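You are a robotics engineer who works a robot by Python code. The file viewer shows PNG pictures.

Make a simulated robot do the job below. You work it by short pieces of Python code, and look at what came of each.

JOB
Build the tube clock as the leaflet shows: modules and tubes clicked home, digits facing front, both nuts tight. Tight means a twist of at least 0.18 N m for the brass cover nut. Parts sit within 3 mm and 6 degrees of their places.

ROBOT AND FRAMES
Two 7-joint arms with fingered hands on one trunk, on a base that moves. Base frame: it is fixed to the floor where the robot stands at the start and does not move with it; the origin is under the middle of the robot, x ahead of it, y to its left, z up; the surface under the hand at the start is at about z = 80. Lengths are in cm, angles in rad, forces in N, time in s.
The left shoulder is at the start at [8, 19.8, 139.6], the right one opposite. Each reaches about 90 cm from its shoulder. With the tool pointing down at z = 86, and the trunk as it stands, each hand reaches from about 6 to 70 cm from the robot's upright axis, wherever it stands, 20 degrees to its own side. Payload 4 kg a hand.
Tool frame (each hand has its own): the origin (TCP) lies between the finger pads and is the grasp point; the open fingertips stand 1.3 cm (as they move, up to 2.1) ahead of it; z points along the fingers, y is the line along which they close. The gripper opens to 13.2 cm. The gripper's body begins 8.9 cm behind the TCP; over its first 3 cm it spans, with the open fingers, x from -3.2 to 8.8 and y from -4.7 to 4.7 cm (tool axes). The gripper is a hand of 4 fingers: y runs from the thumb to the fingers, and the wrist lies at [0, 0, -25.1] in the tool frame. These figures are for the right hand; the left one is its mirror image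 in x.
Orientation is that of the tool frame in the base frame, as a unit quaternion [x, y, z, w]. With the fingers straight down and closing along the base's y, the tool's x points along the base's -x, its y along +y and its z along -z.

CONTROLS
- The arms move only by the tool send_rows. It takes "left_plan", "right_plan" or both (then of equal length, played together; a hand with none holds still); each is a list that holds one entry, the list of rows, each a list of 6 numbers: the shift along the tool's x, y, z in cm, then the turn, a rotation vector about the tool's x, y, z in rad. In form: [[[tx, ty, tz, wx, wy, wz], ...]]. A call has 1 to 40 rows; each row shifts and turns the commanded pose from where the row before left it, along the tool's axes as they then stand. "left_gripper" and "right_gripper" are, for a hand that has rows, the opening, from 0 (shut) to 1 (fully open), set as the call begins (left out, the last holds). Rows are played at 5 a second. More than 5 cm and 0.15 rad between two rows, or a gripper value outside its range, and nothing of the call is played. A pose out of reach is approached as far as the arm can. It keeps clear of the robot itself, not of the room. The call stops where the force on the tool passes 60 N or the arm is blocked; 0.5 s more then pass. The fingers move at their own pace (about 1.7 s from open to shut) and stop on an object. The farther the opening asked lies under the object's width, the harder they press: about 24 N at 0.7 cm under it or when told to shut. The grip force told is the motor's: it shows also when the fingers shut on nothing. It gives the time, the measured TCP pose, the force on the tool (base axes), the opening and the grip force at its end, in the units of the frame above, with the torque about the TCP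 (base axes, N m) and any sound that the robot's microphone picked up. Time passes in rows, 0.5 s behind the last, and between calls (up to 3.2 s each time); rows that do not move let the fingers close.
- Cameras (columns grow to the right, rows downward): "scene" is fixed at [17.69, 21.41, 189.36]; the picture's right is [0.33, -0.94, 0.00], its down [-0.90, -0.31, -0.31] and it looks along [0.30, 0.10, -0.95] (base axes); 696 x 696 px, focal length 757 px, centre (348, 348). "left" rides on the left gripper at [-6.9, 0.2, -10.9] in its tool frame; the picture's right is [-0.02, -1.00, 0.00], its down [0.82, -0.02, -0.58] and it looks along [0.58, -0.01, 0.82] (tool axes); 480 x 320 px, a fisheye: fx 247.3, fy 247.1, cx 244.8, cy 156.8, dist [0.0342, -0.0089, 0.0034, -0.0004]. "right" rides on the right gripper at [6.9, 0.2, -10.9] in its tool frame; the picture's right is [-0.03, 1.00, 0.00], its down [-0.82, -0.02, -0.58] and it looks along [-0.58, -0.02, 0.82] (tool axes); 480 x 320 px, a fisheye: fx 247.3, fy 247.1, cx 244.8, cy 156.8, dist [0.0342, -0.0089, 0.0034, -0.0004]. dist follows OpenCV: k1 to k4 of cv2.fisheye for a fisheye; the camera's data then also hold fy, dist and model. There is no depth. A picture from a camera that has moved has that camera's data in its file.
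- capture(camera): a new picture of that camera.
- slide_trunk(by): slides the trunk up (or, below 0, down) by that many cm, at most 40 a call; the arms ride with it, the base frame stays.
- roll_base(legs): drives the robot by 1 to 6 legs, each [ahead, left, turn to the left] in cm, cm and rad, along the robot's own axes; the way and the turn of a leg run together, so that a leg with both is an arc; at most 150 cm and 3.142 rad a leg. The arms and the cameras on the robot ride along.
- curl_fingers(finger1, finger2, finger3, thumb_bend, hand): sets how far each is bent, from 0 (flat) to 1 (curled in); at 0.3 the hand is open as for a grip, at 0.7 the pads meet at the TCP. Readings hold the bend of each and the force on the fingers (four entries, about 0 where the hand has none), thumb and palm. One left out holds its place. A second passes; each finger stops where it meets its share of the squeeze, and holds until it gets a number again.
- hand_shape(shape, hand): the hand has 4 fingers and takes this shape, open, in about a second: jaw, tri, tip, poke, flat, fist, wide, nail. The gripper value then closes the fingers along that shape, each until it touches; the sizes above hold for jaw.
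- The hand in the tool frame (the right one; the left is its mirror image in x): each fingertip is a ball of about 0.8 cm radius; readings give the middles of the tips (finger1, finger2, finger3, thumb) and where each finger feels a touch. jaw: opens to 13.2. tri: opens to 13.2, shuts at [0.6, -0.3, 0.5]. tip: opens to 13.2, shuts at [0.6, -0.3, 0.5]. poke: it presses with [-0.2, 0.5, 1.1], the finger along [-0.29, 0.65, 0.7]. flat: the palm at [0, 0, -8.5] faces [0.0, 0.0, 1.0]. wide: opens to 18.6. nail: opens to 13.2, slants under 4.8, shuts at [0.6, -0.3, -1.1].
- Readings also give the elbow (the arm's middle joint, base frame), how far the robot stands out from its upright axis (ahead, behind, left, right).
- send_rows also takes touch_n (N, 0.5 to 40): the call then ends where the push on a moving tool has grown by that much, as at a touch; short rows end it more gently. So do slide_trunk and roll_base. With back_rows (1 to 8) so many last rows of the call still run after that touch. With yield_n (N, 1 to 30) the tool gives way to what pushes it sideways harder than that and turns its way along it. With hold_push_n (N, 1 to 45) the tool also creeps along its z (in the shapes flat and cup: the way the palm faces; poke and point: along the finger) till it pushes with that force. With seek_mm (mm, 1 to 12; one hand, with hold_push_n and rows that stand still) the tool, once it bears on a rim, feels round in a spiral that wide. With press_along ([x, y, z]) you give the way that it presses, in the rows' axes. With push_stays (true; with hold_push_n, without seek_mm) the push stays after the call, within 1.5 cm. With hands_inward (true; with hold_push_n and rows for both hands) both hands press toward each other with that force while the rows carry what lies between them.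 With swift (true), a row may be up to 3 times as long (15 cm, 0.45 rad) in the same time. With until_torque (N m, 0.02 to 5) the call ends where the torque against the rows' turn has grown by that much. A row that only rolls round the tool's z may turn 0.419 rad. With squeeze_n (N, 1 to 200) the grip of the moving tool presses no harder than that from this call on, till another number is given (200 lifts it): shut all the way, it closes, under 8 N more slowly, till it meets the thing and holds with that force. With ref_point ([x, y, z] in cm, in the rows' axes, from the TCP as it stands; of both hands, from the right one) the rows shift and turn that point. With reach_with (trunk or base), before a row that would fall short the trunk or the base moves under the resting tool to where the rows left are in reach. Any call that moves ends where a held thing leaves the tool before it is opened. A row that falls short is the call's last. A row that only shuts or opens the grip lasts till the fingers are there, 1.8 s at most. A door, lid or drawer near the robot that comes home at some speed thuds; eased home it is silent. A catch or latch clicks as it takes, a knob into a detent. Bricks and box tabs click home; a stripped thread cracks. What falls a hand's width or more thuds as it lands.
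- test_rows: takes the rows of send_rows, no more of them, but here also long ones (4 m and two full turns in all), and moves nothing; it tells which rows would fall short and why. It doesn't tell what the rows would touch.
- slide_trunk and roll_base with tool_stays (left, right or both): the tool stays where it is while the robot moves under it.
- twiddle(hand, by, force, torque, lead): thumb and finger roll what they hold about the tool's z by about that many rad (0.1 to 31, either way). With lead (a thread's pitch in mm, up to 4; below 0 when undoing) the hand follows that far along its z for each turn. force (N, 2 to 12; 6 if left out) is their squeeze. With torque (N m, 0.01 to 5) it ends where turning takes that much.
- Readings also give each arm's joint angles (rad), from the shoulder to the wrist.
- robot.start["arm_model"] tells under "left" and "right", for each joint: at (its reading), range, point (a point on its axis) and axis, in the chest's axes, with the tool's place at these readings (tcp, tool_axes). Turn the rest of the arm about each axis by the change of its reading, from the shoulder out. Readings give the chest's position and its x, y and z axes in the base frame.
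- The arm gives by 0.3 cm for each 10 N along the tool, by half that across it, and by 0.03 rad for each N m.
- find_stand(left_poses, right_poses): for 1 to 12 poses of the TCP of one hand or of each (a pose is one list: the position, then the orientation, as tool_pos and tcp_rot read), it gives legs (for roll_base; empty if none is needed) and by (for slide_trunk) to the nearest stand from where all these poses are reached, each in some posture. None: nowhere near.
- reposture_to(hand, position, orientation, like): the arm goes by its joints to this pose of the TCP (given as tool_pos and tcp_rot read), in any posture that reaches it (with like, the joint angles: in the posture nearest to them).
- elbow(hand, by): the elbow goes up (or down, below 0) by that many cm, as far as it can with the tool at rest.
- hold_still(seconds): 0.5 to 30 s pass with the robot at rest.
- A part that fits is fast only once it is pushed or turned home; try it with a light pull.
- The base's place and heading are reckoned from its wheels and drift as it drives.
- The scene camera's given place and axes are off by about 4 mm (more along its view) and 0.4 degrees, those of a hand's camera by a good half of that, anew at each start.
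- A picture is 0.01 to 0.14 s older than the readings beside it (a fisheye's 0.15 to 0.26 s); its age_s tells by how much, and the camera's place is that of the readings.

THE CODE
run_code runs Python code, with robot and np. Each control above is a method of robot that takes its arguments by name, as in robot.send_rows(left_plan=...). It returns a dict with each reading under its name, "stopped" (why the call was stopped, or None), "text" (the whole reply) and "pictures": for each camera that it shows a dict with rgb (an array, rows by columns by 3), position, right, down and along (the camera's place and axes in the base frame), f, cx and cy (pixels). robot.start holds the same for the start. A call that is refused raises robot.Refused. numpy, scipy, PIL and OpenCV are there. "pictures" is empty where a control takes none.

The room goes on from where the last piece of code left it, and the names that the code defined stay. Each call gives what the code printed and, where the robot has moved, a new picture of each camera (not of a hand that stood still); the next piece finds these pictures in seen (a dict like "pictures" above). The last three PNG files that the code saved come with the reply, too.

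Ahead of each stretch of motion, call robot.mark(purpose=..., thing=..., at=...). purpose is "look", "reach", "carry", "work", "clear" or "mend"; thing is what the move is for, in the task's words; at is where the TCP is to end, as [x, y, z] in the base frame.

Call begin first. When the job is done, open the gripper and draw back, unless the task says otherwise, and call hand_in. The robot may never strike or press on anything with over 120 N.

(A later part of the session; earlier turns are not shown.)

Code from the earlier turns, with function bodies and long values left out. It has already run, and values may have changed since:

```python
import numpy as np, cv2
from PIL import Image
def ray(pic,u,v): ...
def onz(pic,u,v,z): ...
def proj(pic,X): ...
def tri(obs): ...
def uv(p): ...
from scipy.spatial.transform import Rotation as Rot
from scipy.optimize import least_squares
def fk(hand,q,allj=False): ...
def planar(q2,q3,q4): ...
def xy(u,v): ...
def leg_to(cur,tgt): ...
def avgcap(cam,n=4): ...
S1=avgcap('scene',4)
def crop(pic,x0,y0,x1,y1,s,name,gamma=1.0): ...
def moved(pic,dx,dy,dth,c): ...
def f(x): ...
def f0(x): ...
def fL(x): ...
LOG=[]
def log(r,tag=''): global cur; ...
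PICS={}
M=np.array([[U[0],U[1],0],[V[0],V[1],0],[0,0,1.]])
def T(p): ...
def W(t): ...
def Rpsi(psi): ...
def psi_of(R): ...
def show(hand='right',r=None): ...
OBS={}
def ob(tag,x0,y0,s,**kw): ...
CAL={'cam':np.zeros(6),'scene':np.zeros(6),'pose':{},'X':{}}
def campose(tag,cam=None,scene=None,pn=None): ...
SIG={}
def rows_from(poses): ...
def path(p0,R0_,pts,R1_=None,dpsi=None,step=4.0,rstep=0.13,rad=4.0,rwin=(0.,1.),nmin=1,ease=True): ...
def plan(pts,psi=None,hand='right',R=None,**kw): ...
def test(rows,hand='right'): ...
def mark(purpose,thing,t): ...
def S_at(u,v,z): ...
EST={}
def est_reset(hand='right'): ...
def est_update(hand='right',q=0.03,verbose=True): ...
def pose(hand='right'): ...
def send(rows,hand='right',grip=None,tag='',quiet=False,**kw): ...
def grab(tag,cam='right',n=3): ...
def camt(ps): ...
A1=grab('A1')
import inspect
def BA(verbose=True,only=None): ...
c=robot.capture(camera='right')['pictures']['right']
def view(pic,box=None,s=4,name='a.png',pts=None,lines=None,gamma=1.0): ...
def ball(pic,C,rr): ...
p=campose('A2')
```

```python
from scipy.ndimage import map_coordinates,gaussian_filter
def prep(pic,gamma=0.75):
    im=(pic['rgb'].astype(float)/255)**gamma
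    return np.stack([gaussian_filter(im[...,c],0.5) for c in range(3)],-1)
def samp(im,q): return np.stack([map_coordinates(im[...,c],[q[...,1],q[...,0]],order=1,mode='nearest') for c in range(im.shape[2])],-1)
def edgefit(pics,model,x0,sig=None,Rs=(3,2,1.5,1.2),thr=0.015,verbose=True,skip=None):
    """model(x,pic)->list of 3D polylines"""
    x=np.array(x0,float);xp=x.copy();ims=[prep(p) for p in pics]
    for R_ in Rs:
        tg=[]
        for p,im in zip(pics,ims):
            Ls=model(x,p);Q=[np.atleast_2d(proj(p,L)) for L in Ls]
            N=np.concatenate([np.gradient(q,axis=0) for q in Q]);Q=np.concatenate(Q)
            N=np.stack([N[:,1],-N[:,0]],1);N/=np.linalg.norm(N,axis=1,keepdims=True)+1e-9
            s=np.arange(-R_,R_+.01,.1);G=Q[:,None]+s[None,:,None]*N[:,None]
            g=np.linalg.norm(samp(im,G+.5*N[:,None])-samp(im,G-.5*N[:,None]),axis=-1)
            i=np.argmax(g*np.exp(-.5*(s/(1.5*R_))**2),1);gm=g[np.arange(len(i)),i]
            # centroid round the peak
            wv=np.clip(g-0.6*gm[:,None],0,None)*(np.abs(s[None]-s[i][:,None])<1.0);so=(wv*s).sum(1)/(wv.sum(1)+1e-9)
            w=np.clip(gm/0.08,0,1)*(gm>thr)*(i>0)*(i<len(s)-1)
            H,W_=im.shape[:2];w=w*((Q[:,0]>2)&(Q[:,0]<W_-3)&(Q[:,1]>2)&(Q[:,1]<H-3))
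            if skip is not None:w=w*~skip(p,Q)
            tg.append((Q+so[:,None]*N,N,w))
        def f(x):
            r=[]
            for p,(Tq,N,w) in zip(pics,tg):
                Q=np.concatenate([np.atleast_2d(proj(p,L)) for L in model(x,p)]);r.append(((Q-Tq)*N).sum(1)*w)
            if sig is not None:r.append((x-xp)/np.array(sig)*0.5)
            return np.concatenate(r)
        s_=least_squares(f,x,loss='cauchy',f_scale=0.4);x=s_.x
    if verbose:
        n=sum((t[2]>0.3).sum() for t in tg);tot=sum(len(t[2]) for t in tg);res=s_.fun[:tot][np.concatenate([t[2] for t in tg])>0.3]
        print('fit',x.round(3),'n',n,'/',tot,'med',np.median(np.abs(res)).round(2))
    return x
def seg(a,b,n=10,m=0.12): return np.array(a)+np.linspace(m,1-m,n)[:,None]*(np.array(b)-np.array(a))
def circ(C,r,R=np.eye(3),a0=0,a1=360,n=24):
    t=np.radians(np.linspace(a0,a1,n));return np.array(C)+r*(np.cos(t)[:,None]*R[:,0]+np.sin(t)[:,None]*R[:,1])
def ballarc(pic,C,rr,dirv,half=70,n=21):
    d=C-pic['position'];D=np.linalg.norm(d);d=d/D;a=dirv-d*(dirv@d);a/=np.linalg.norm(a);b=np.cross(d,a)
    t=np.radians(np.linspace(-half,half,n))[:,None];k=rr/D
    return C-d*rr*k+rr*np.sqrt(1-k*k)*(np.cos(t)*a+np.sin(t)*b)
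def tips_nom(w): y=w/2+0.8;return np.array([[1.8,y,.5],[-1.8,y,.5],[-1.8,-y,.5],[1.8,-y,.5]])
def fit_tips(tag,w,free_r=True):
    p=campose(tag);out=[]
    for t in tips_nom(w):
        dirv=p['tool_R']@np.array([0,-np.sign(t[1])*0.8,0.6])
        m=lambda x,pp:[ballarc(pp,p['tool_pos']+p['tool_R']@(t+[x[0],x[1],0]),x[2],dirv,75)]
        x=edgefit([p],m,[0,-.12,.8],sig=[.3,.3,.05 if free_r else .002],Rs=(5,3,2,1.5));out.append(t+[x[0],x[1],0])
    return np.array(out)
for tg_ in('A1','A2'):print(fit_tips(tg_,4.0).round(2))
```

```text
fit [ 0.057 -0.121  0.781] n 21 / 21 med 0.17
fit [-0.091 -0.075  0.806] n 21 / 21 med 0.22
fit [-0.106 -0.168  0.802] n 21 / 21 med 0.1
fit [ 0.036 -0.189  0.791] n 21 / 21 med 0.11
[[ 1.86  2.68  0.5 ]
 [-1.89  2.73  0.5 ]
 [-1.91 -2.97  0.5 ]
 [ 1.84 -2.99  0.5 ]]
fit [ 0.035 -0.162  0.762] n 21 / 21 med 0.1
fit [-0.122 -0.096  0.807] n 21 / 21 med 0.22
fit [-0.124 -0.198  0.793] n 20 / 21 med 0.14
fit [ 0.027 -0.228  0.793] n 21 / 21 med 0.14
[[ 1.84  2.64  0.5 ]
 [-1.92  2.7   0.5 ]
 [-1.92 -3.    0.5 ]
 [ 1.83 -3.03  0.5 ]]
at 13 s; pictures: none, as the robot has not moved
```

```python
TIPOBS=[]
for tg_ in('A1','A2'):
    p=campose(tg_);tt=fit_tips(tg_,4.06,False)
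    TIPOBS.append((tg_,tips_nom(4.06),proj(p,p['tool_pos']+tt@p['tool_R'].T)))
ob('A2',140,40,7,rc2=(623,137),rc1=(647,367),gc2=(544,941),gc1=(455,1059),rb_br=(539,94),rb_fr=(714,77),rb_fl=(736,361),rb_bl=(571,374),rt_br=(563,188),rt_fr=(693,179),rt_fl=(704,331),rt_bl=(583,339),gb_fr=(620,912),gb_br=(510,851),sp1=(25,884))
ob('A2',0,0,3,matBR=(166,124),matFR=(1206,49),bc2=(283,176),bc1=(328,259),pc2=(1062,77),pc1=(1012,165),sp4=(885,746),d6=(746,863))
def BA(verbose=True,only=None):
    cnt={}
    for (t,n) in OBS: cnt[n]=cnt.get(n,0)+1
    names=[n for n in cnt if cnt[n]>=2];tags=sorted({t for t,n in OBS if n in names})
    ht=[t for t in tags if PICS[t].get('tool_pos') is not None]
    for n in names:
        if n not in CAL['X']:
            t=[t for t in tags if (t,n) in OBS][-1];CAL['X'][n]=onz(campose(t),*OBS[(t,n)],83)
    x0=np.concatenate([CAL['cam'],CAL['scene']]+[CAL['pose'].get(t,np.zeros(6)) for t in ht]+[CAL['X'][n] for n in names])
    o=12+6*len(ht);by={t:[i for i,n in enumerate(names) if (t,n) in OBS] for t in tags}
    ov={t:np.array([OBS[(t,names[i])] for i in by[t]]) for t in tags}
    sg={t:np.array([SIG.get((t,names[i]),SIG.get(names[i],1.0)) for i in by[t]])[:,None]*(0.3 if t=='S' else 0.4) for t in tags}
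    def f(x):
        X=x[o:].reshape(-1,3);res=[]
        for t in tags:
            pn=x[12+6*ht.index(t):18+6*ht.index(t)] if t in ht else None
            res.append(((np.atleast_2d(proj(campose(t,x[:6],x[6:12],pn),X[by[t]]))-ov[t])/sg[t]).ravel())
        res.append(x[:6]/np.array([.3,.3,.3,.005,.005,.005]));res.append(x[6:12]/np.array([1.5,1.5,1,.012,.012,.02]))
        for i,t in enumerate(ht):
            s=[1,1,.1,.004,.004,.02] if t in('R0','R1') else [.1,.1,.1,.003,.003,.003]
            res.append(x[12+6*i:18+6*i]/np.array(s))
        for t,Xt,q in TIPOBS:
            p=campose(t,x[:6],None,np.zeros(6));res.append(((proj(p,p['tool_pos']+Xt@p['tool_R'].T)-q)/1.0).ravel())
        return np.concatenate(res)
    s=least_squares(f,x0,loss='soft_l1',f_scale=2.0,x_scale='jac',max_nfev=25);x=s.x
    CAL['cam']=x[:6];CAL['scene']=x[6:12]
    for i,t in enumerate(ht):CAL['pose'][t]=x[12+6*i:18+6*i]
    for i,n in enumerate(names):CAL['X'][n]=x[o+3*i:o+3*i+3]
    cov=np.linalg.inv(s.jac.T@s.jac);sd=np.sqrt(np.diag(cov))
    print('cam',x[:3].round(2),np.degrees(x[3:6]).round(2),'sd',sd[:3].round(2),np.degrees(sd[3:6]).round(2),'tipres',s.fun[-8:].round(1));print('scene',x[6:9].round(2),np.degrees(x[9:12]).round(2))
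    if verbose:
        for t in ht:print(t,(M@CAL['pose'][t][:3]).round(2),np.degrees(M@CAL['pose'][t][3:]).round(2))
        for i,n in enumerate(names):
            e={t:np.abs(proj(campose(t),CAL['X'][n])-OBS[(t,n)]).max().round(1) for t in tags if (t,n) in OBS}
            bad={k:float(v) for k,v in e.items() if v>1.0}
            if only is None or n in only or bad: print(n,T(CAL['X'][n]).round(2),sd[o+3*i:o+3*i+3].round(2),bad or '')
BA(only=['rc1','rc2','matFR','matBR','rb_fl','rb_br','rt_fl','rt_br','mred','mpurple','k1','k6','sp1','sp2','sp3'])
def Rz3(deg): return Rot.from_rotvec([0,0,np.radians(deg)]).as_matrix()
def box_edges(pic,C,R,hx,hy,z0,z1,top=True,bottom=True,vert=False,n=10):
    """visible outline edges of a box; C,R world"""
    cl=R.T@(pic['position']-C);out=[];P_=lambda a,b,z:C+R@np.array([a,b,z])
    sides=[((hx,-hy),(hx,hy),cl[0]>hx),((hx,hy),(-hx,hy),cl[1]>hy),((-hx,hy),(-hx,-hy),cl[0]<-hx),((-hx,-hy),(hx,-hy),cl[1]<-hy)]
    for a,b,vis in sides:
        if top:out.append(seg(P_(*a,z1),P_(*b,z1),n))
        if bottom and vis:out.append(seg(P_(*a,z0),P_(*b,z0),n))
    return out
MOD=dict(bx=1.9,by=1.1,zb=1.05,tx=0.98,ty=0.75,zt=2.35,cx=1.47,zc=2.1,cr=0.28)
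def mod_lines(pic,C,R,d=MOD):
    L=box_edges(pic,C,R,d['bx'],d['by'],0,d['zb'],bottom=False)+box_edges(pic,C,R,d['tx'],d['ty'],0,d['zt'],bottom=False)
    for s in(-1,1):L.append(circ(C+R@[s*d['cx'],0,d['zc']],d['cr'],R,n=14))
    return L
keys=list(MOD)
def mm(x,p): return mod_lines(p,W([x[0],x[1],ZM]),M.T@Rz3(x[2]),dict(zip(keys,x[3:])))
ZM=(T(CAL['X']['matFR'])[2]+T(CAL['X']['matBR'])[2])/2;print(ZM)
c=T((CAL['X']['rc1']+CAL['X']['rc2'])/2)
x=edgefit([campose(t) for t in('A1','A2','S')],mm,[c[0],c[1],1.2]+[MOD[k] for k in keys],sig=[1,1,5]+[.2]*9,Rs=(1.5,1.2,1.2))
p=campose('A2');view(p,(205,40,260,105),14,'a.png',lines=mm(x,p))
```

```text
fit [ 0.052 -0.127  0.8  ] n 21 / 21 med 0.19
fit [-0.091 -0.113  0.8  ] n 21 / 21 med 0.19
fit [-0.106 -0.135  0.8  ] n 21 / 21 med 0.09
fit [ 0.034 -0.171  0.8  ] n 21 / 21 med 0.13
fit [ 0.02  -0.144  0.8  ] n 21 / 21 med 0.32
fit [-0.121 -0.134  0.8  ] n 21 / 21 med 0.19
fit [-0.126 -0.177  0.8  ] n 20 / 21 med 0.14
fit [ 0.025 -0.207  0.8  ] n 21 / 21 med 0.15
cam [-0.41  0.28  0.17] [-0.16  0.1  -0.32] sd [0.05 0.04 0.07] [0.15 0.15 0.14] tipres [ 0.3  0.5  0.3 -0.8 -0.7 -0.7 -0.   0.7]
scene [-0.31 -0.81  0.04] [-0.52 -0.15 -0.75]
A1 [-0.    0.01 -0.09] [0.01 0.01 0.07]
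A2 [ 0.01 -0.03  0.09] [-0.04 -0.03  0.01]
R0 [ 0.46 -0.55 -0.01] [ 0.02  0.05 -0.95]
R1 [ 0.2   0.18 -0.02] [ 0.    0.06 -0.29]
R2 [-0.01  0.03  0.03] [ 0.01 -0.05  0.05]
k1 [ 7.45 23.96 86.  ] [0.14 0.12 0.18] 
k6 [28.59 23.42 85.93] [0.11 0.11 0.16] 
mred [ 9.77 28.97 84.08] [0.14 0.13 0.21] 
mpurple [26.58 28.43 84.14] [0.14 0.13 0.25] 
matFR [74.28 -0.98 80.89] [0.11 0.1  0.15] 
matBR [74.58 34.03 80.88] [0.16 0.1  0.2 ] 
sp3 [66.92 10.43 83.66] [0.09 0.09 0.14] 
sp2 [65.25 24.47 83.59] [0.1  0.09 0.15] 
sp1 [60.04 25.88 83.67] [0.09 0.1  0.14] 
rc1 [67.19 15.69 83.16] [0.08 0.09 0.15] 
rc2 [70.15 15.75 83.18] [0.09 0.09 0.16] 
rb_fl [66.76 14.59 81.97] [0.09 0.09 0.15] 
rb_br [70.57 16.8  82.2 ] [0.09 0.09 0.17] 
rt_br [69.64 16.48 83.41] [0.09 0.09 0.16] 
rt_fl [67.69 14.94 83.36] [0.08 0.09 0.15] 
80.88161173697426
fit [68.639 15.724  1.314  1.906  1.096  1.169  0.979  0.783  2.542  1.465
  2.209  0.271] n 303 / 324 med 0.23
at 13 s; pictures: a.png
```

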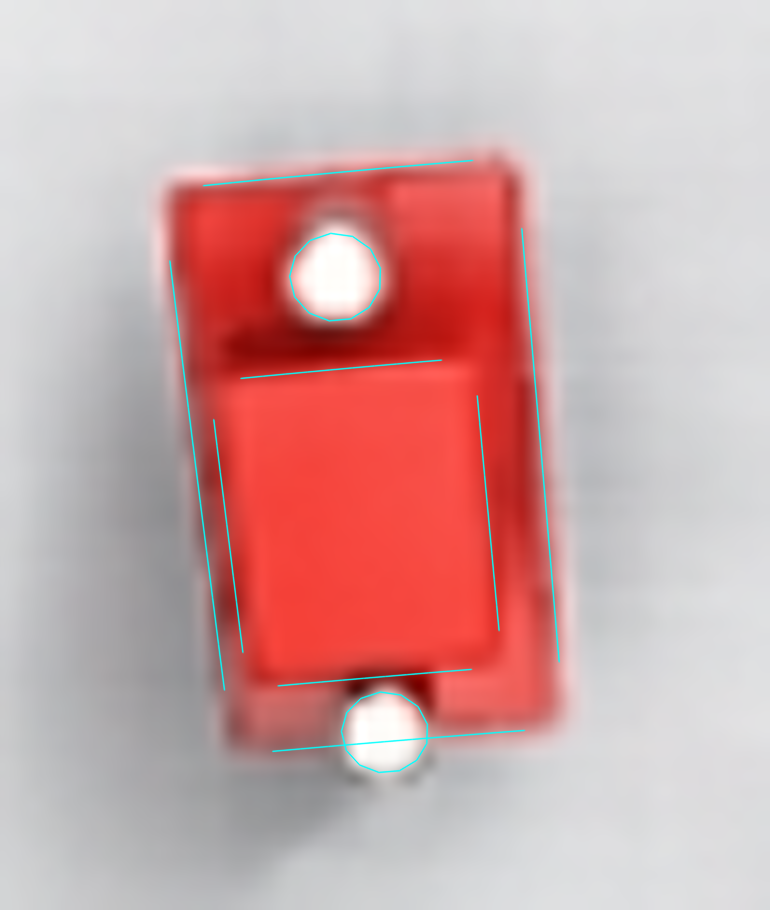

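```python
MOD.update(dict(zip(keys,x[3:])));MOD['zc']=2.25
def dirv(psi): return np.array([np.cos(np.radians(psi)),np.sin(np.radians(psi)),0])
def tcp_for(P_,psi,px):  # ball-centre pinch point -> TCP
    return np.array(P_,float)-px*dirv(psi)+[0,0,0.5]
g=tcp_for([x[0],x[1],83.0],x[2],-1.83)
mark('reach','red module',g)
r=send(plan([g+[0,0,4],g],psi=x[2],step=2.5,rwin=(0,.6)),grip=2.9/13.2);print(r['right_fingertips'])
grab('A3');p=campose('A3')
view(p,(170,60,310,220),6,'a.png',lines=mod_lines(p,W([x[0],x[1],ZM]),M.T@Rz3(x[2]))+[ball(p,p['tool_pos']+p['tool_R']@t,0.8) for t in tips_nom(r['right_width'])])
```

```text
t=14.8 uvz=[70.44 15.58 83.52] psi=1.2 tilt=[-0.05  0.25] F=[-0.7  0.5  0.6] Tq=[-0.   -0.01 -0.04] w=2.84 g=0.0 ff=[0.0, 0.0, 0.0, 0.0, 0.1, 0.0] stop=None
   q [1.21, 0.031, 1.03, 0.581, 2.478, 2.011, -1.489] elbow [ 48.6  -5.8 110.2] chest z 132.07
   >> right joints allow a turn about the tool's z of: [4.712, -1.571]
   meas-cmd [-0.03 -0.18  0.02] [ 0.25  0.05 -0.1 ]
[[1.78, 2.22, 0.5], [-1.85, 2.3, 0.52], [-1.84, -2.21, 0.51], [1.78, -2.2, 0.49]]
at 15 s; pictures: scene, right, a.png
```

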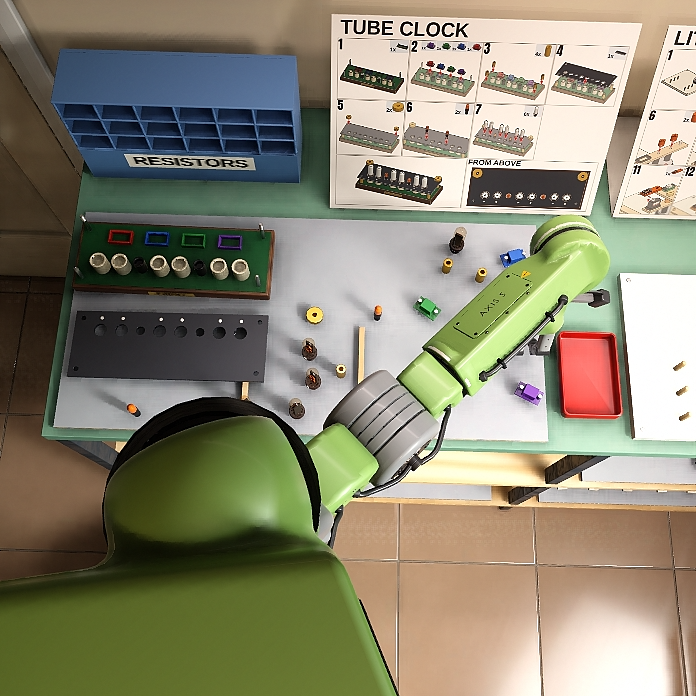

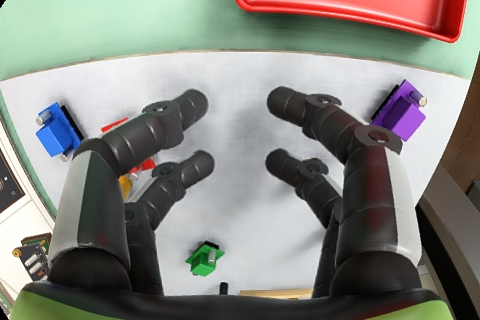

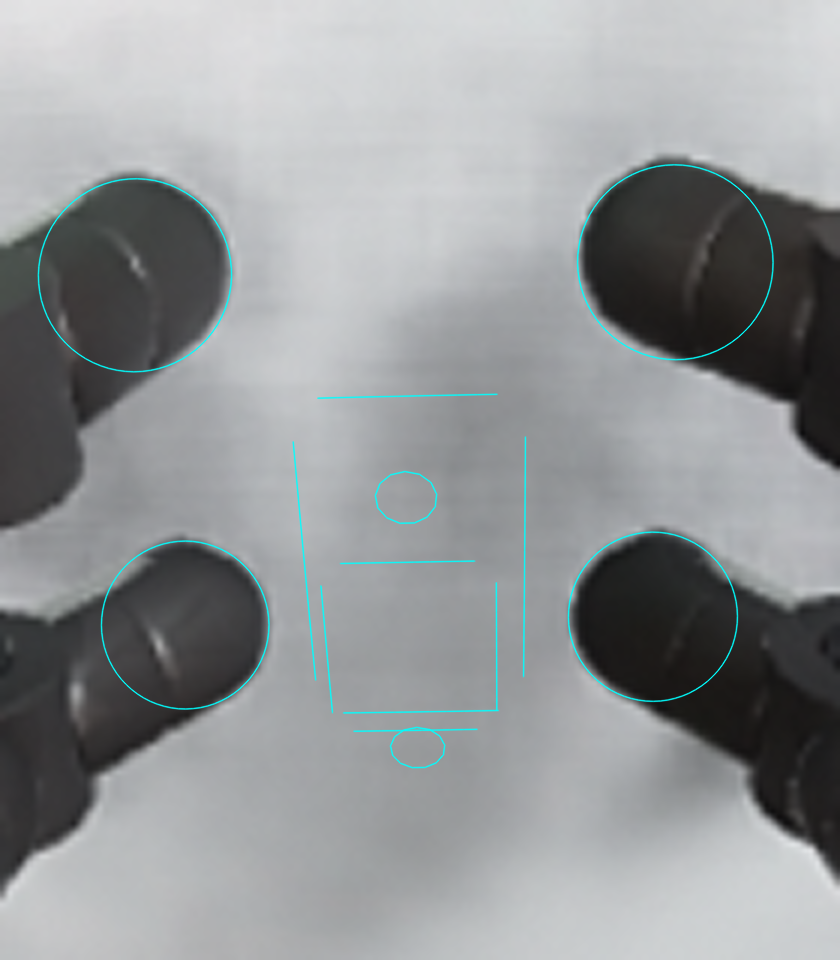

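```python
view(p,None,3,'a.png',pts=[CAL['X'][k] for k in CAL['X']])
view(p,(20,85,200,215),8,'b.png',gamma=.7)
S2=grab('S2','scene');crop(S2,430,220,620,420,6,'c.png')
rows=plan([g],psi=x[2]);print(LOG[-1][1]['text'])
```

```text
clock: 14.8
left_tool_pos: [2.51, 92.88, 94.7]
left_tcp_rot: [-0.348, 0.937, 0.0, -0.001]
left_wrist_force: [0.8, 0.6, 0.2]
left_torque: [0.01, -0.01, -0.02]
left_width: 13.18
left_gripper_force: 0.0
left_shape: jaw
left_bend: [0.3, 0.3, 0.3, 0.3]
left_finger forces: [0.0, 0.0, 0.0, 0.0, 0.1, 0.1]
left_fingertips: [[-1.77, 7.34, 0.5], [1.69, 7.44, 0.45], [1.86, -7.34, 0.52], [-1.73, -7.47, 0.43]]
left_joint angles: [0.609, -0.682, 1.536, 1.141, 1.103, -2.648, 2.065]
left_elbow: [-4.72, 64.25, 110.78]
right_tool_pos: [62.14, 7.71, 83.52]
right_tcp_rot: [0.813, -0.583, 0.001, -0.002]
right_wrist_force: [0.3, 0.8, 0.6]
right_torque: [-0.01, 0.0, -0.04]
right_width: 2.84
right_gripper_force: 0.0
right_shape: tip
right_bend: [0.61, 0.61, 0.61, 0.61]
right_finger forces: [0.0, 0.0, 0.0, 0.0, 0.1, 0.0]
right_fingertips: [[1.78, 2.22, 0.5], [-1.85, 2.3, 0.52], [-1.84, -2.21, 0.51], [1.78, -2.2, 0.49]]
right_joint angles: [1.21, 0.031, 1.03, 0.581, 2.478, 2.011, -1.489]
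right_elbow: [35.18, 22.14, 110.21]
right joints allow a turn about the tool's z of: [4.712, -1.571]
trunk travel left (down, up): [-72.6, 11.4]
robot x, y, heading: [1.31, 40.04, 0.714]
stands out: [45.2, 27.5, 47.3, 73.5]
chest position: [1.3, 39.91, 132.07]
chest axes: [[0.7561, 0.6545, -0.0011], [-0.6544, 0.7561, 0.0009], [0.0014, 0.0001, 1.0]]
at 15 s; pictures: a.png, b.png, c.png
```

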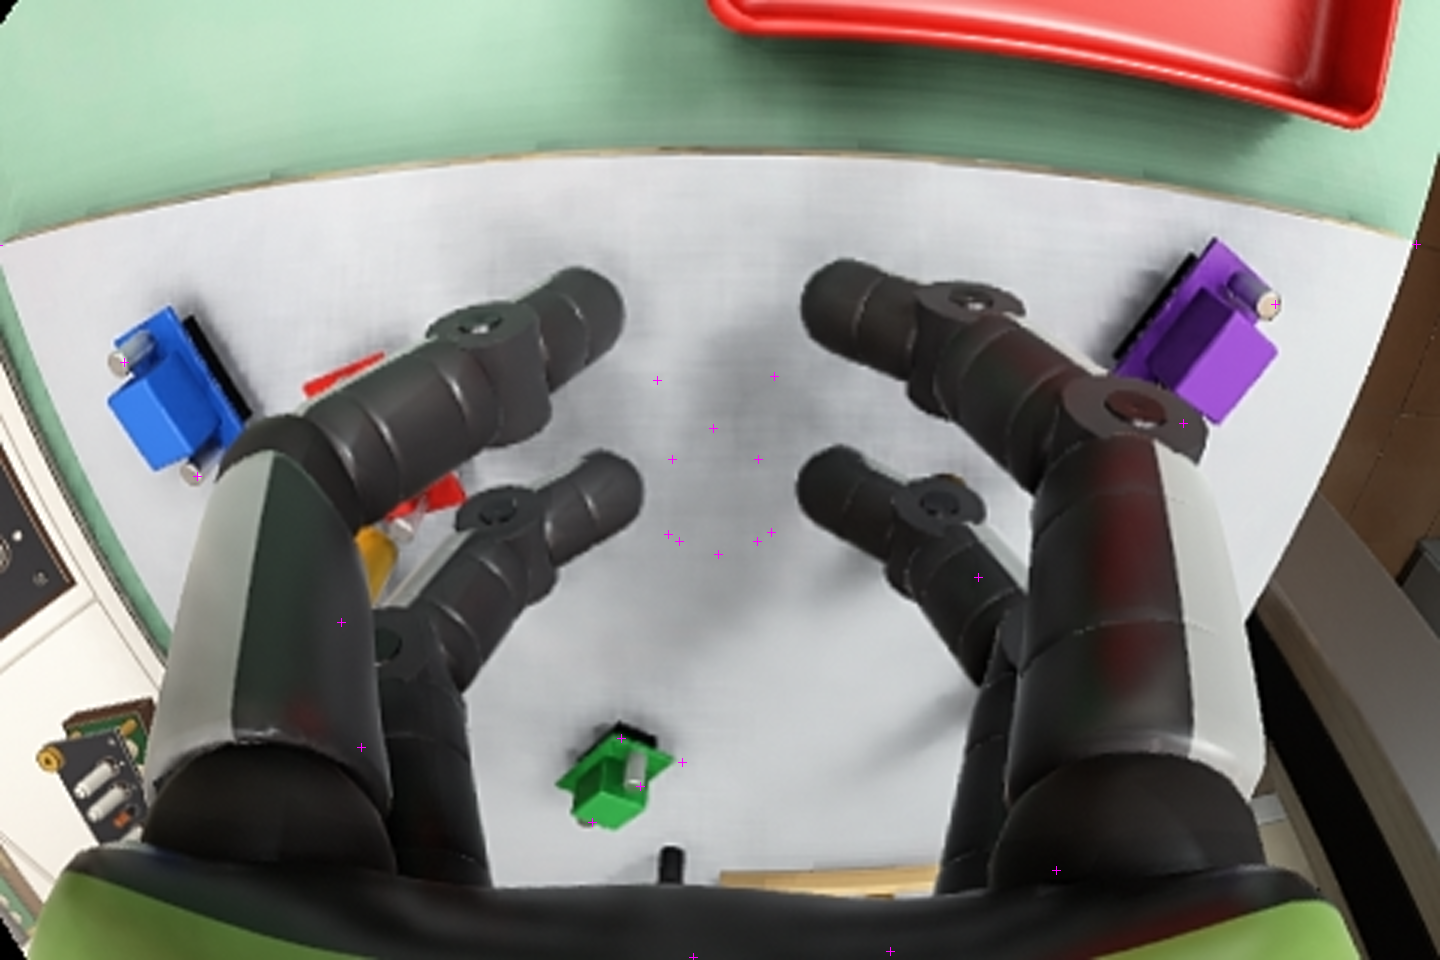

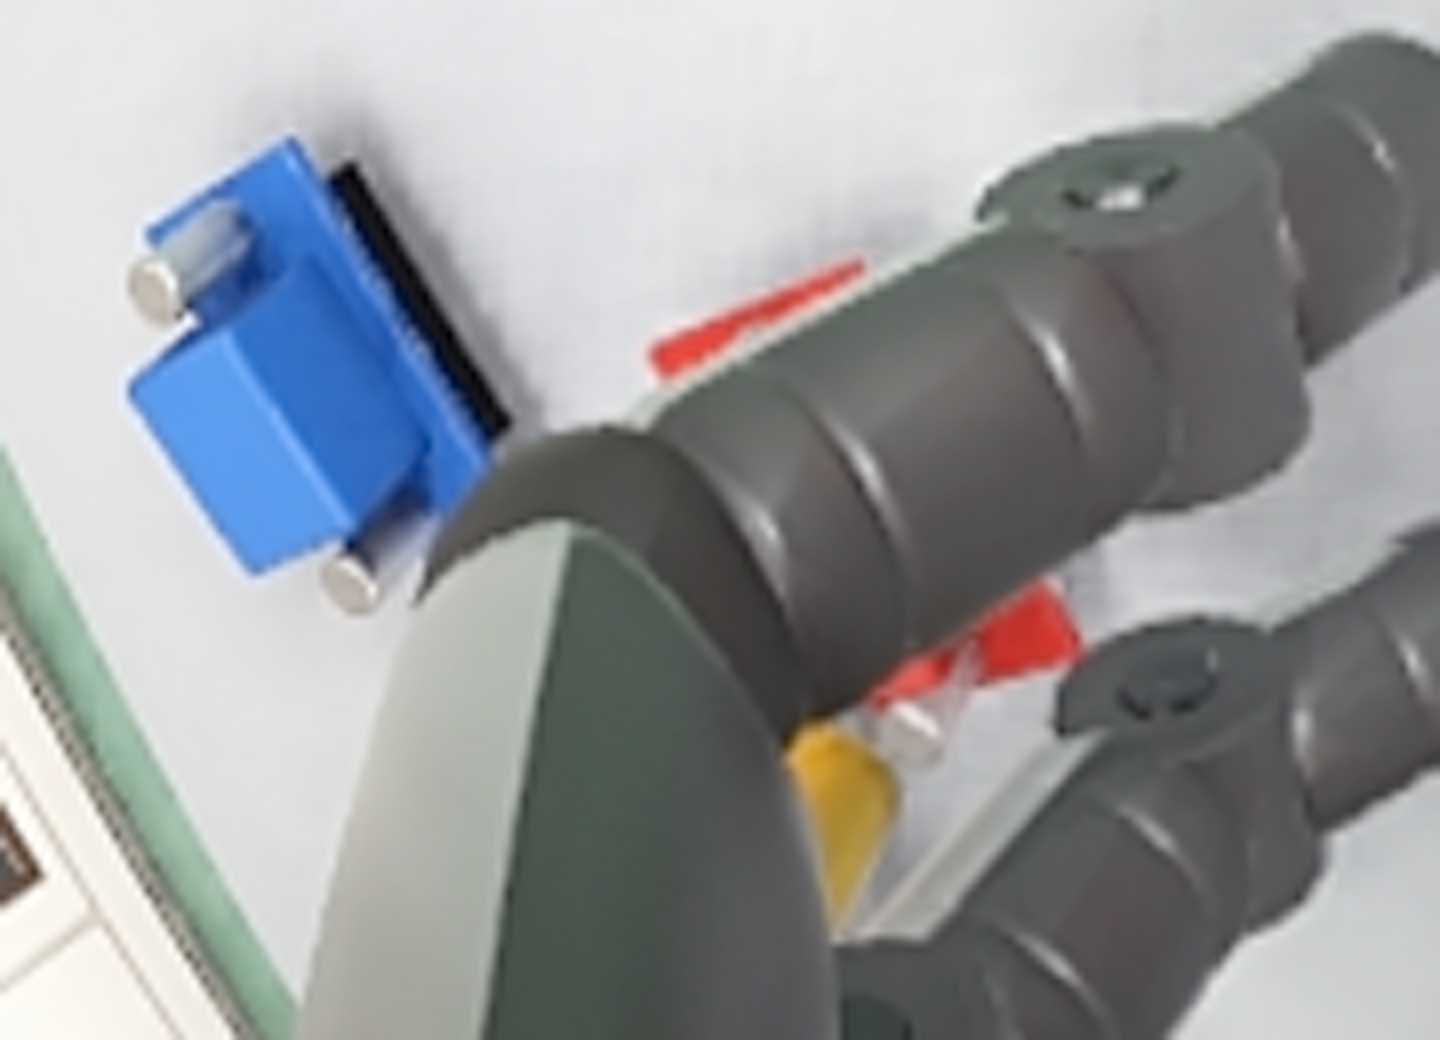

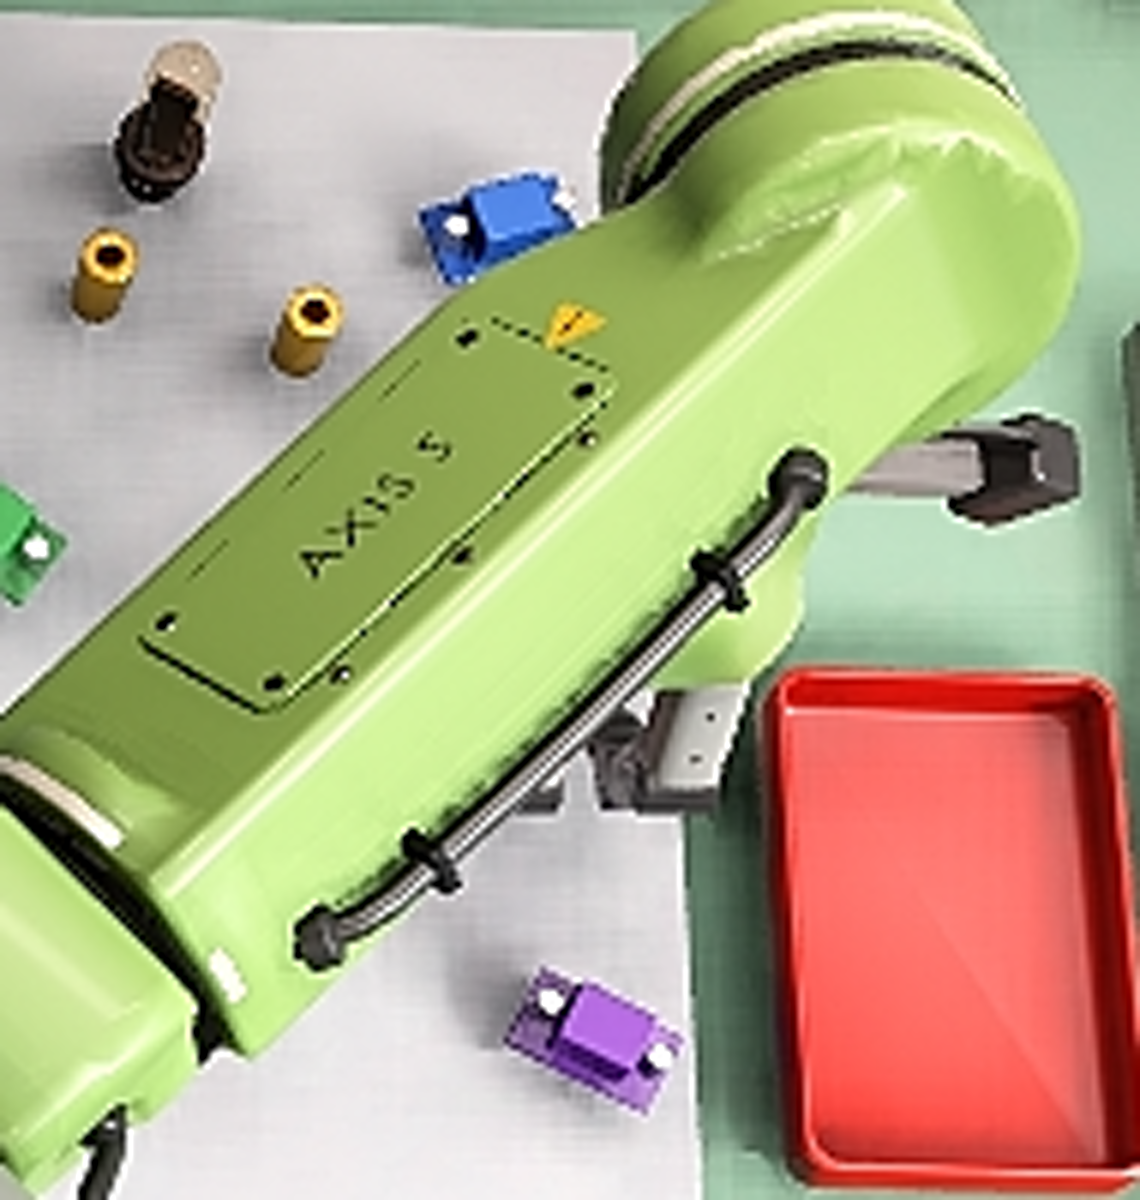

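```python
def at(tag,x0,y0,s,a,b,z): return T(onz(campose(tag),x0+a/s-.5,y0+b/s-.5,z))
for a,b,z in [(648,348,82.05),(862,258,82.05),(1082,635,82.05),(912,735,83.13)]: print(at('A3',20,85,8,a,b,z).round(2))
ob('A3',20,85,8,bc2=(153,290),bc1=(349,585))
ob('A3',0,0,3,pc2=(1270,305),matFR=(1416,242),gb_fr=(677,760))
print(np.round(plan([g+[0,0,4]],psi=1.3,step=2.5),2))
```

```text
[70.59 24.27 82.05]
[71.26 22.17 82.05]
[67.86 21.12 82.05]
[67.68 22.28 83.13]
[[ 0.01 -0.03 -2.   -0.    0.   -0.  ]
 [ 0.01 -0.03 -2.   -0.    0.   -0.  ]]
at 15 s; pictures: none, as the robot has not moved
```

```python
def fit_mod(tags,x0,z=None,free_z=False,Rs=(2.5,1.5,1.2),skip=None):
    z=ZM if z is None else z
    m=lambda x,p:mod_lines(p,W([x[0],x[1],x[3]]),M.T@Rz3(x[2]))
    return edgefit([campose(t) for t in tags],m,[*x0[:3],z],sig=[1,1,10,.3 if free_z else .01],Rs=Rs,skip=skip)
def caps0(k):
    a,b=T(CAL['X'][k+'c1']),T(CAL['X'][k+'c2']);d=b-a;return [*(a+b)[:2]/2,np.degrees(np.arctan2(d[1],d[0]))]
XM={k:fit_mod(['A1','A2','S'],caps0(k)) for k in 'bgp'}
xb=XM['b'];g=tcp_for([xb[0],xb[1],83.0],xb[2],-1.83)
p0=T(pose()[0])
mark('reach','blue module',g+[0,0,2.6])
r=send(plan([p0+[0,0,3.6],g+[0,0,3.6],g+[0,0,2.6]],psi=xb[2],step=2.2,rad=1.6,rwin=(0.15,.85)))
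grab('B1');p=campose('B1')
xb2=fit_mod(['B1'],xb)
view(p,(150,50,370,220),5,'a.png',lines=mod_lines(p,W([xb2[0],xb2[1],ZM]),M.T@Rz3(xb2[2])))
```

```text
fit [70.459 27.583 17.011 80.88 ] n 300 / 324 med 0.21
fit [ 56.892  18.901 -35.215  80.898] n 298 / 324 med 0.19
fit [ 71.647   5.888 -27.334  80.88 ] n 302 / 324 med 0.19
t=17.0 uvz=[72.36 28.06 86.07] psi=17.2 tilt=[-0.32  0.  ] F=[ 0.2 -0.7  0. ] Tq=[0.02 0.   0.01] w=2.85 g=0.0 ff=[0.0, 0.1, 0.0, 0.0, 0.0, 0.0] stop=None
   q [1.079, 0.707, 0.51, 0.307, 2.566, 1.845, -1.552] elbow [ 53.4   4.  116.4] chest z 131.69
   >> right joints allow a turn about the tool's z of: [4.538, -1.396]
   meas-cmd [ 0.15 -0.06 -0.03] [0.   0.32 0.21]
fit [70.592 27.627 16.852 80.882] n 92 / 108 med 0.24
at 17 s; pictures: scene, right, a.png
```

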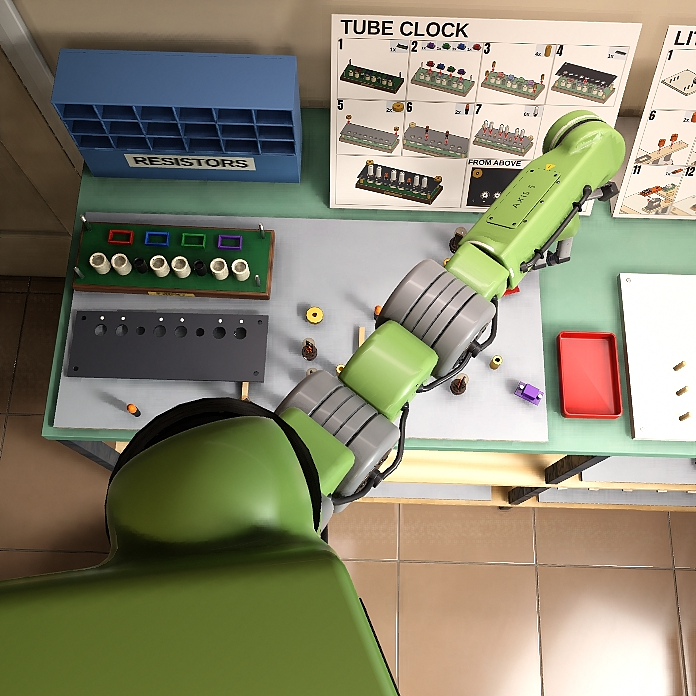

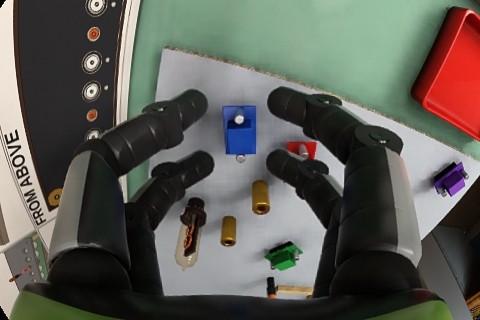

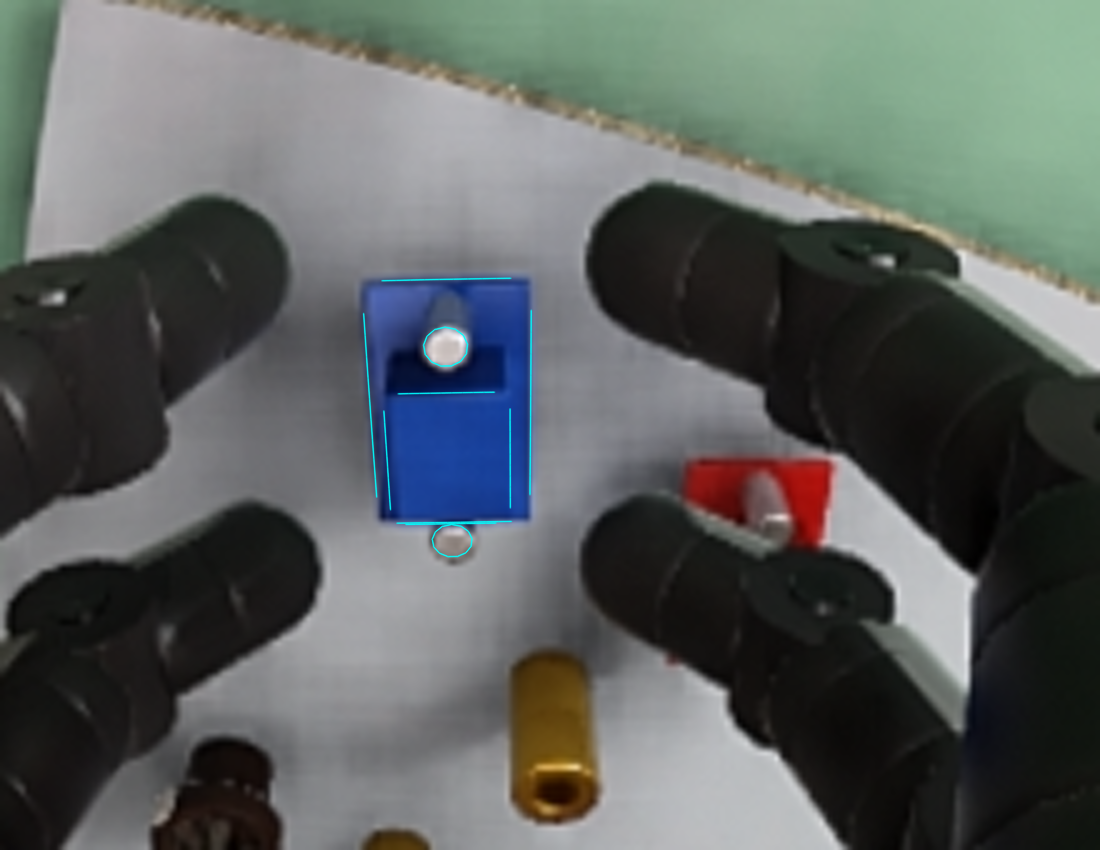

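```python
g=tcp_for([xb2[0],xb2[1],83.0],xb2[2],-1.83)
mark('reach','blue module',g)
r=send(plan([g+[0,0,1.5],g],psi=xb2[2],step=0.9,rad=1,rwin=(0,.5)))
grab('B2');p=campose('B2')
xb3=fit_mod(['B2'],xb2,free_z=True)
view(p,(170,80,310,220),6,'a.png',lines=mod_lines(p,W([xb3[0],xb3[1],xb3[3]]),M.T@Rz3(xb3[2])))
def intool(P_,hand='right'):
    p,R=pose(hand);return R.T@(W(P_)-p)
print(intool([xb3[0],xb3[1],xb3[3]+MOD['zt']]).round(2))
```

```text
t=18.5 uvz=[72.49 28.43 83.33] psi=17.1 tilt=[-0.4   0.08] F=[-0.4  0.  -0.1] Tq=[0.01 0.01 0.01] w=2.85 g=0.0 ff=[0.1, 0.0, 0.1, 0.0, 0.1, 0.1] stop=None
   q [1.077, 0.777, 0.368, 0.304, 2.615, 1.738, -1.501] elbow [ 53.9   4.7 116. ] chest z 131.69
   >> right joints allow a turn about the tool's z of: [4.538, -1.571]
   meas-cmd [ 0.15  0.27 -0.17] [0.08 0.4  0.21]
fit [70.567 27.486 17.411 80.903] n 98 / 108 med 0.29
[-1.95  0.18  0.02]
at 18 s; pictures: scene, right, a.png
```

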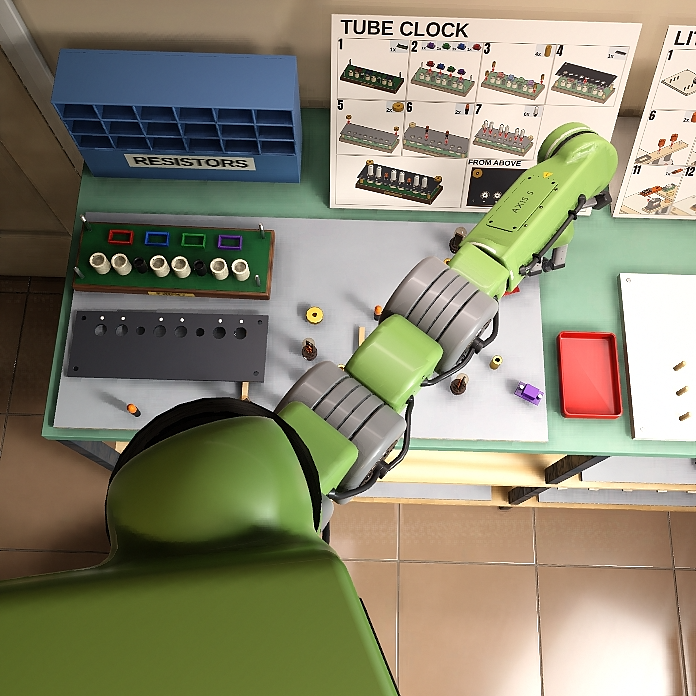

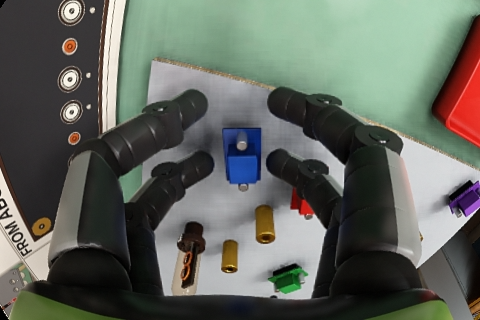

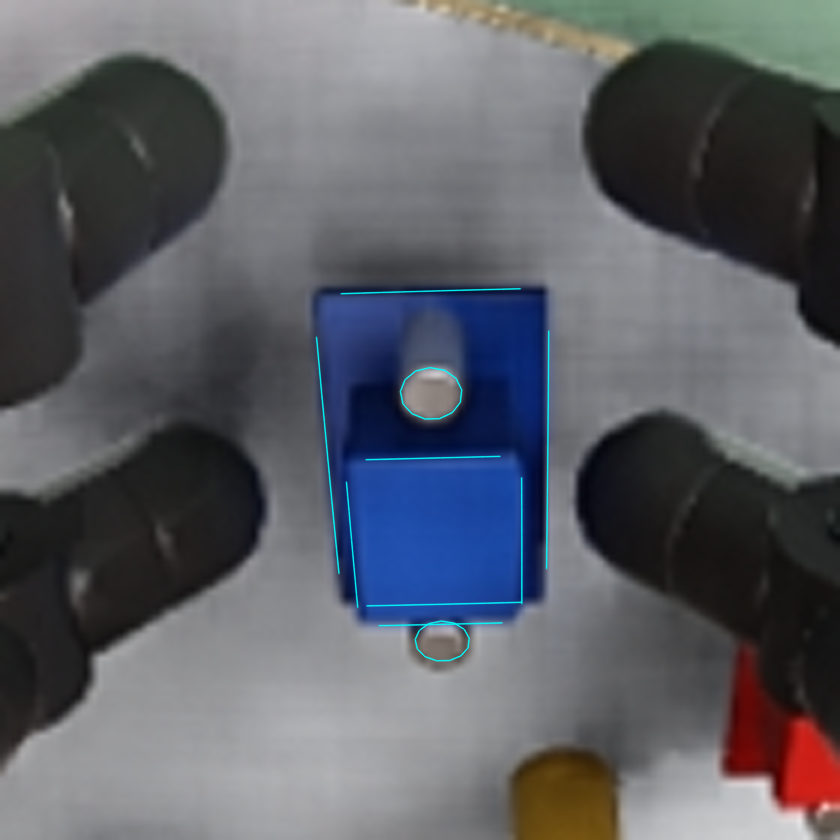

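```python
mark('reach','blue module',T(pose()[0]))
r=send([[-0.1,0.15,0,0,0,0],[0]*6,[0]*6],grip=0.8/13.2);print(r['right_fingertips'],r['right_bend'])
grab('B3');p=campose('B3')
view(p,(170,80,310,220),6,'a.png',gamma=.7)
```

```text
t=19.5 uvz=[72.42 28.17 83.29] psi=17.1 tilt=[-0.4   0.08] F=[ 0.8 -0.6 -0.8] Tq=[0.   0.01 0.02] w=0.97 g=0.0 ff=[0.1, 7.6, 7.6, 0.1, 0.0, 0.0] stop=None
   q [1.077, 0.761, 0.386, 0.307, 2.611, 1.747, -1.506] elbow [ 53.9   4.4 115.8] chest z 131.69
   >> right joints allow a turn about the tool's z of: [4.538, -1.571]
   meas-cmd [ 0.09  0.12 -0.17] [0.06 0.31 0.16]
[[1.76, 0.57, 0.15], [-1.83, 1.33, 0.5], [-1.84, -1.35, 0.49], [1.78, -0.57, 0.33]] [0.71, 0.67, 0.67, 0.68]
at 19 s; pictures: scene, right, a.png
```

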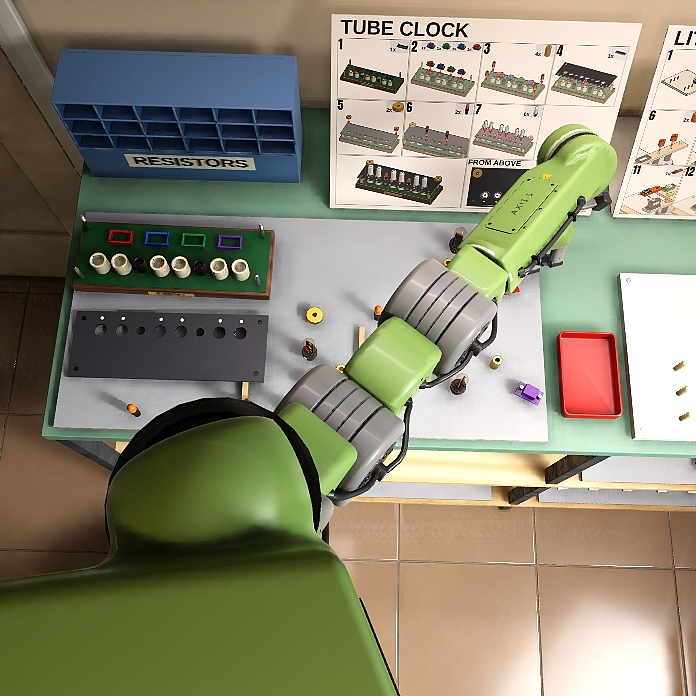

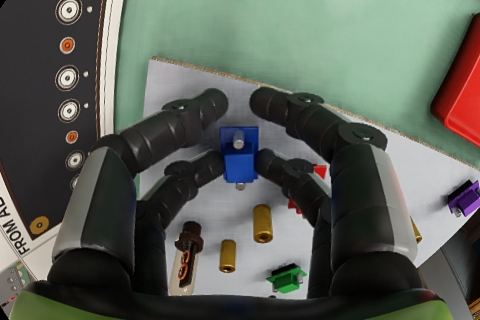

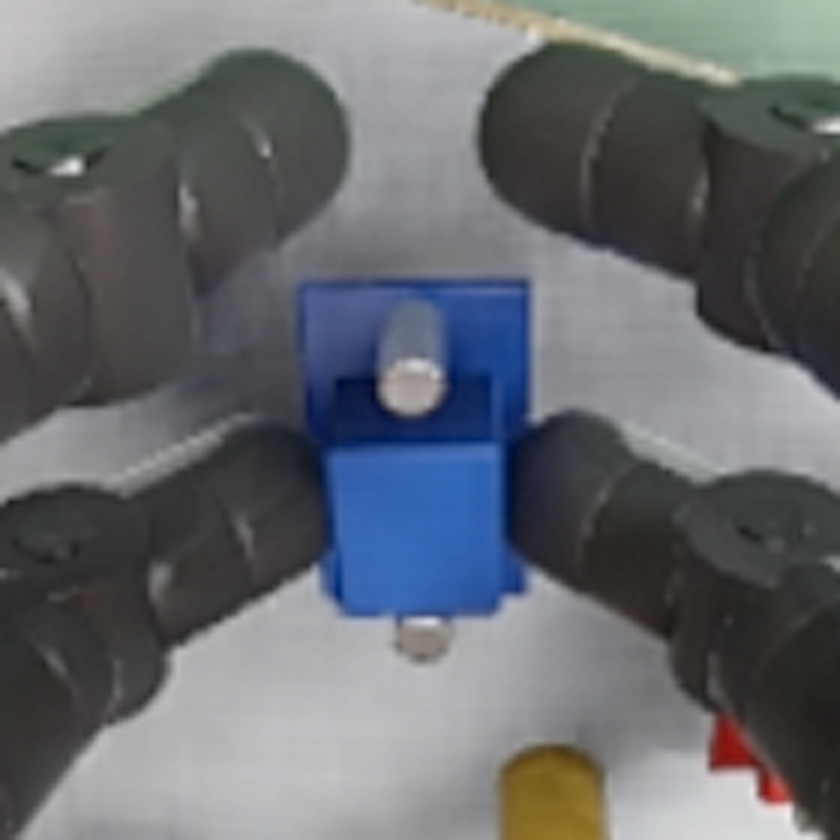

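```python
c=robot.capture(camera='right');print(c['text'],c['taken'],c['pictures']['right']['age_s'])
grab('B3');p=campose('B3')
view(p,(170,80,310,220),6,'a.png',gamma=.7)
print(LOG[-1][1]['text'])
```

```text
taken  0.188
clock: 19.5
left_tool_pos: [2.52, 92.87, 94.7]
left_tcp_rot: [-0.348, 0.937, 0.0, -0.001]
left_wrist_force: [-0.6, 0.3, -0.6]
left_mean force: [0.08, -0.12, 0.08]
left_torque: [0.01, 0.0, 0.0]
left_width: 13.18
left_gripper_force: 0.1
left_shape: jaw
left_bend: [0.3, 0.3, 0.3, 0.3]
left_finger forces: [0.0, 0.1, 0.0, 0.0, 0.0, 0.0]
left_fingertips: [[-1.77, 7.34, 0.5], [1.69, 7.44, 0.45], [1.86, -7.34, 0.52], [-1.73, -7.47, 0.43]]
left_joint angles: [0.609, -0.689, 1.555, 1.133, 1.114, -2.66, 2.073]
left_elbow: [-4.77, 64.4, 110.71]
right_tool_pos: [74.74, 9.6, 83.29]
right_tcp_rot: [0.885, -0.465, -0.002, -0.003]
right_wrist_force: [-0.3, -0.9, -0.8]
right_mean force: [0.26, 0.12, 0.12]
right_torque: [0.01, 0.0, 0.02]
right_width: 0.97
right_gripper_force: 0.0
right_shape: tip
right_bend: [0.71, 0.67, 0.67, 0.68]
right_finger forces: [0.1, 7.6, 7.6, 0.1, 0.0, 0.0]
right_fingertips: [[1.76, 0.57, 0.15], [-1.83, 1.33, 0.5], [-1.84, -1.35, 0.49], [1.78, -0.57, 0.33]]
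right_touch: [-, [-1.86, 0.81, 0.53], [-1.83, -0.82, 0.5], -]
right_joint angles: [1.077, 0.761, 0.386, 0.307, 2.611, 1.747, -1.506]
right_elbow: [46.51, 20.08, 115.75]
right joints allow a turn about the tool's z of: [4.538, -1.571]
trunk travel left (down, up): [-72.6, 11.4]
robot x, y, heading: [1.31, 40.04, 0.714]
stands out: [45.2, 27.5, 47.3, 80.7]
chest position: [1.36, 39.95, 131.69]
chest axes: [[0.7561, 0.6544, -0.0015], [-0.6544, 0.7561, 0.0013], [0.002, 0.0, 1.0]]
at 19 s; pictures: a.png
```

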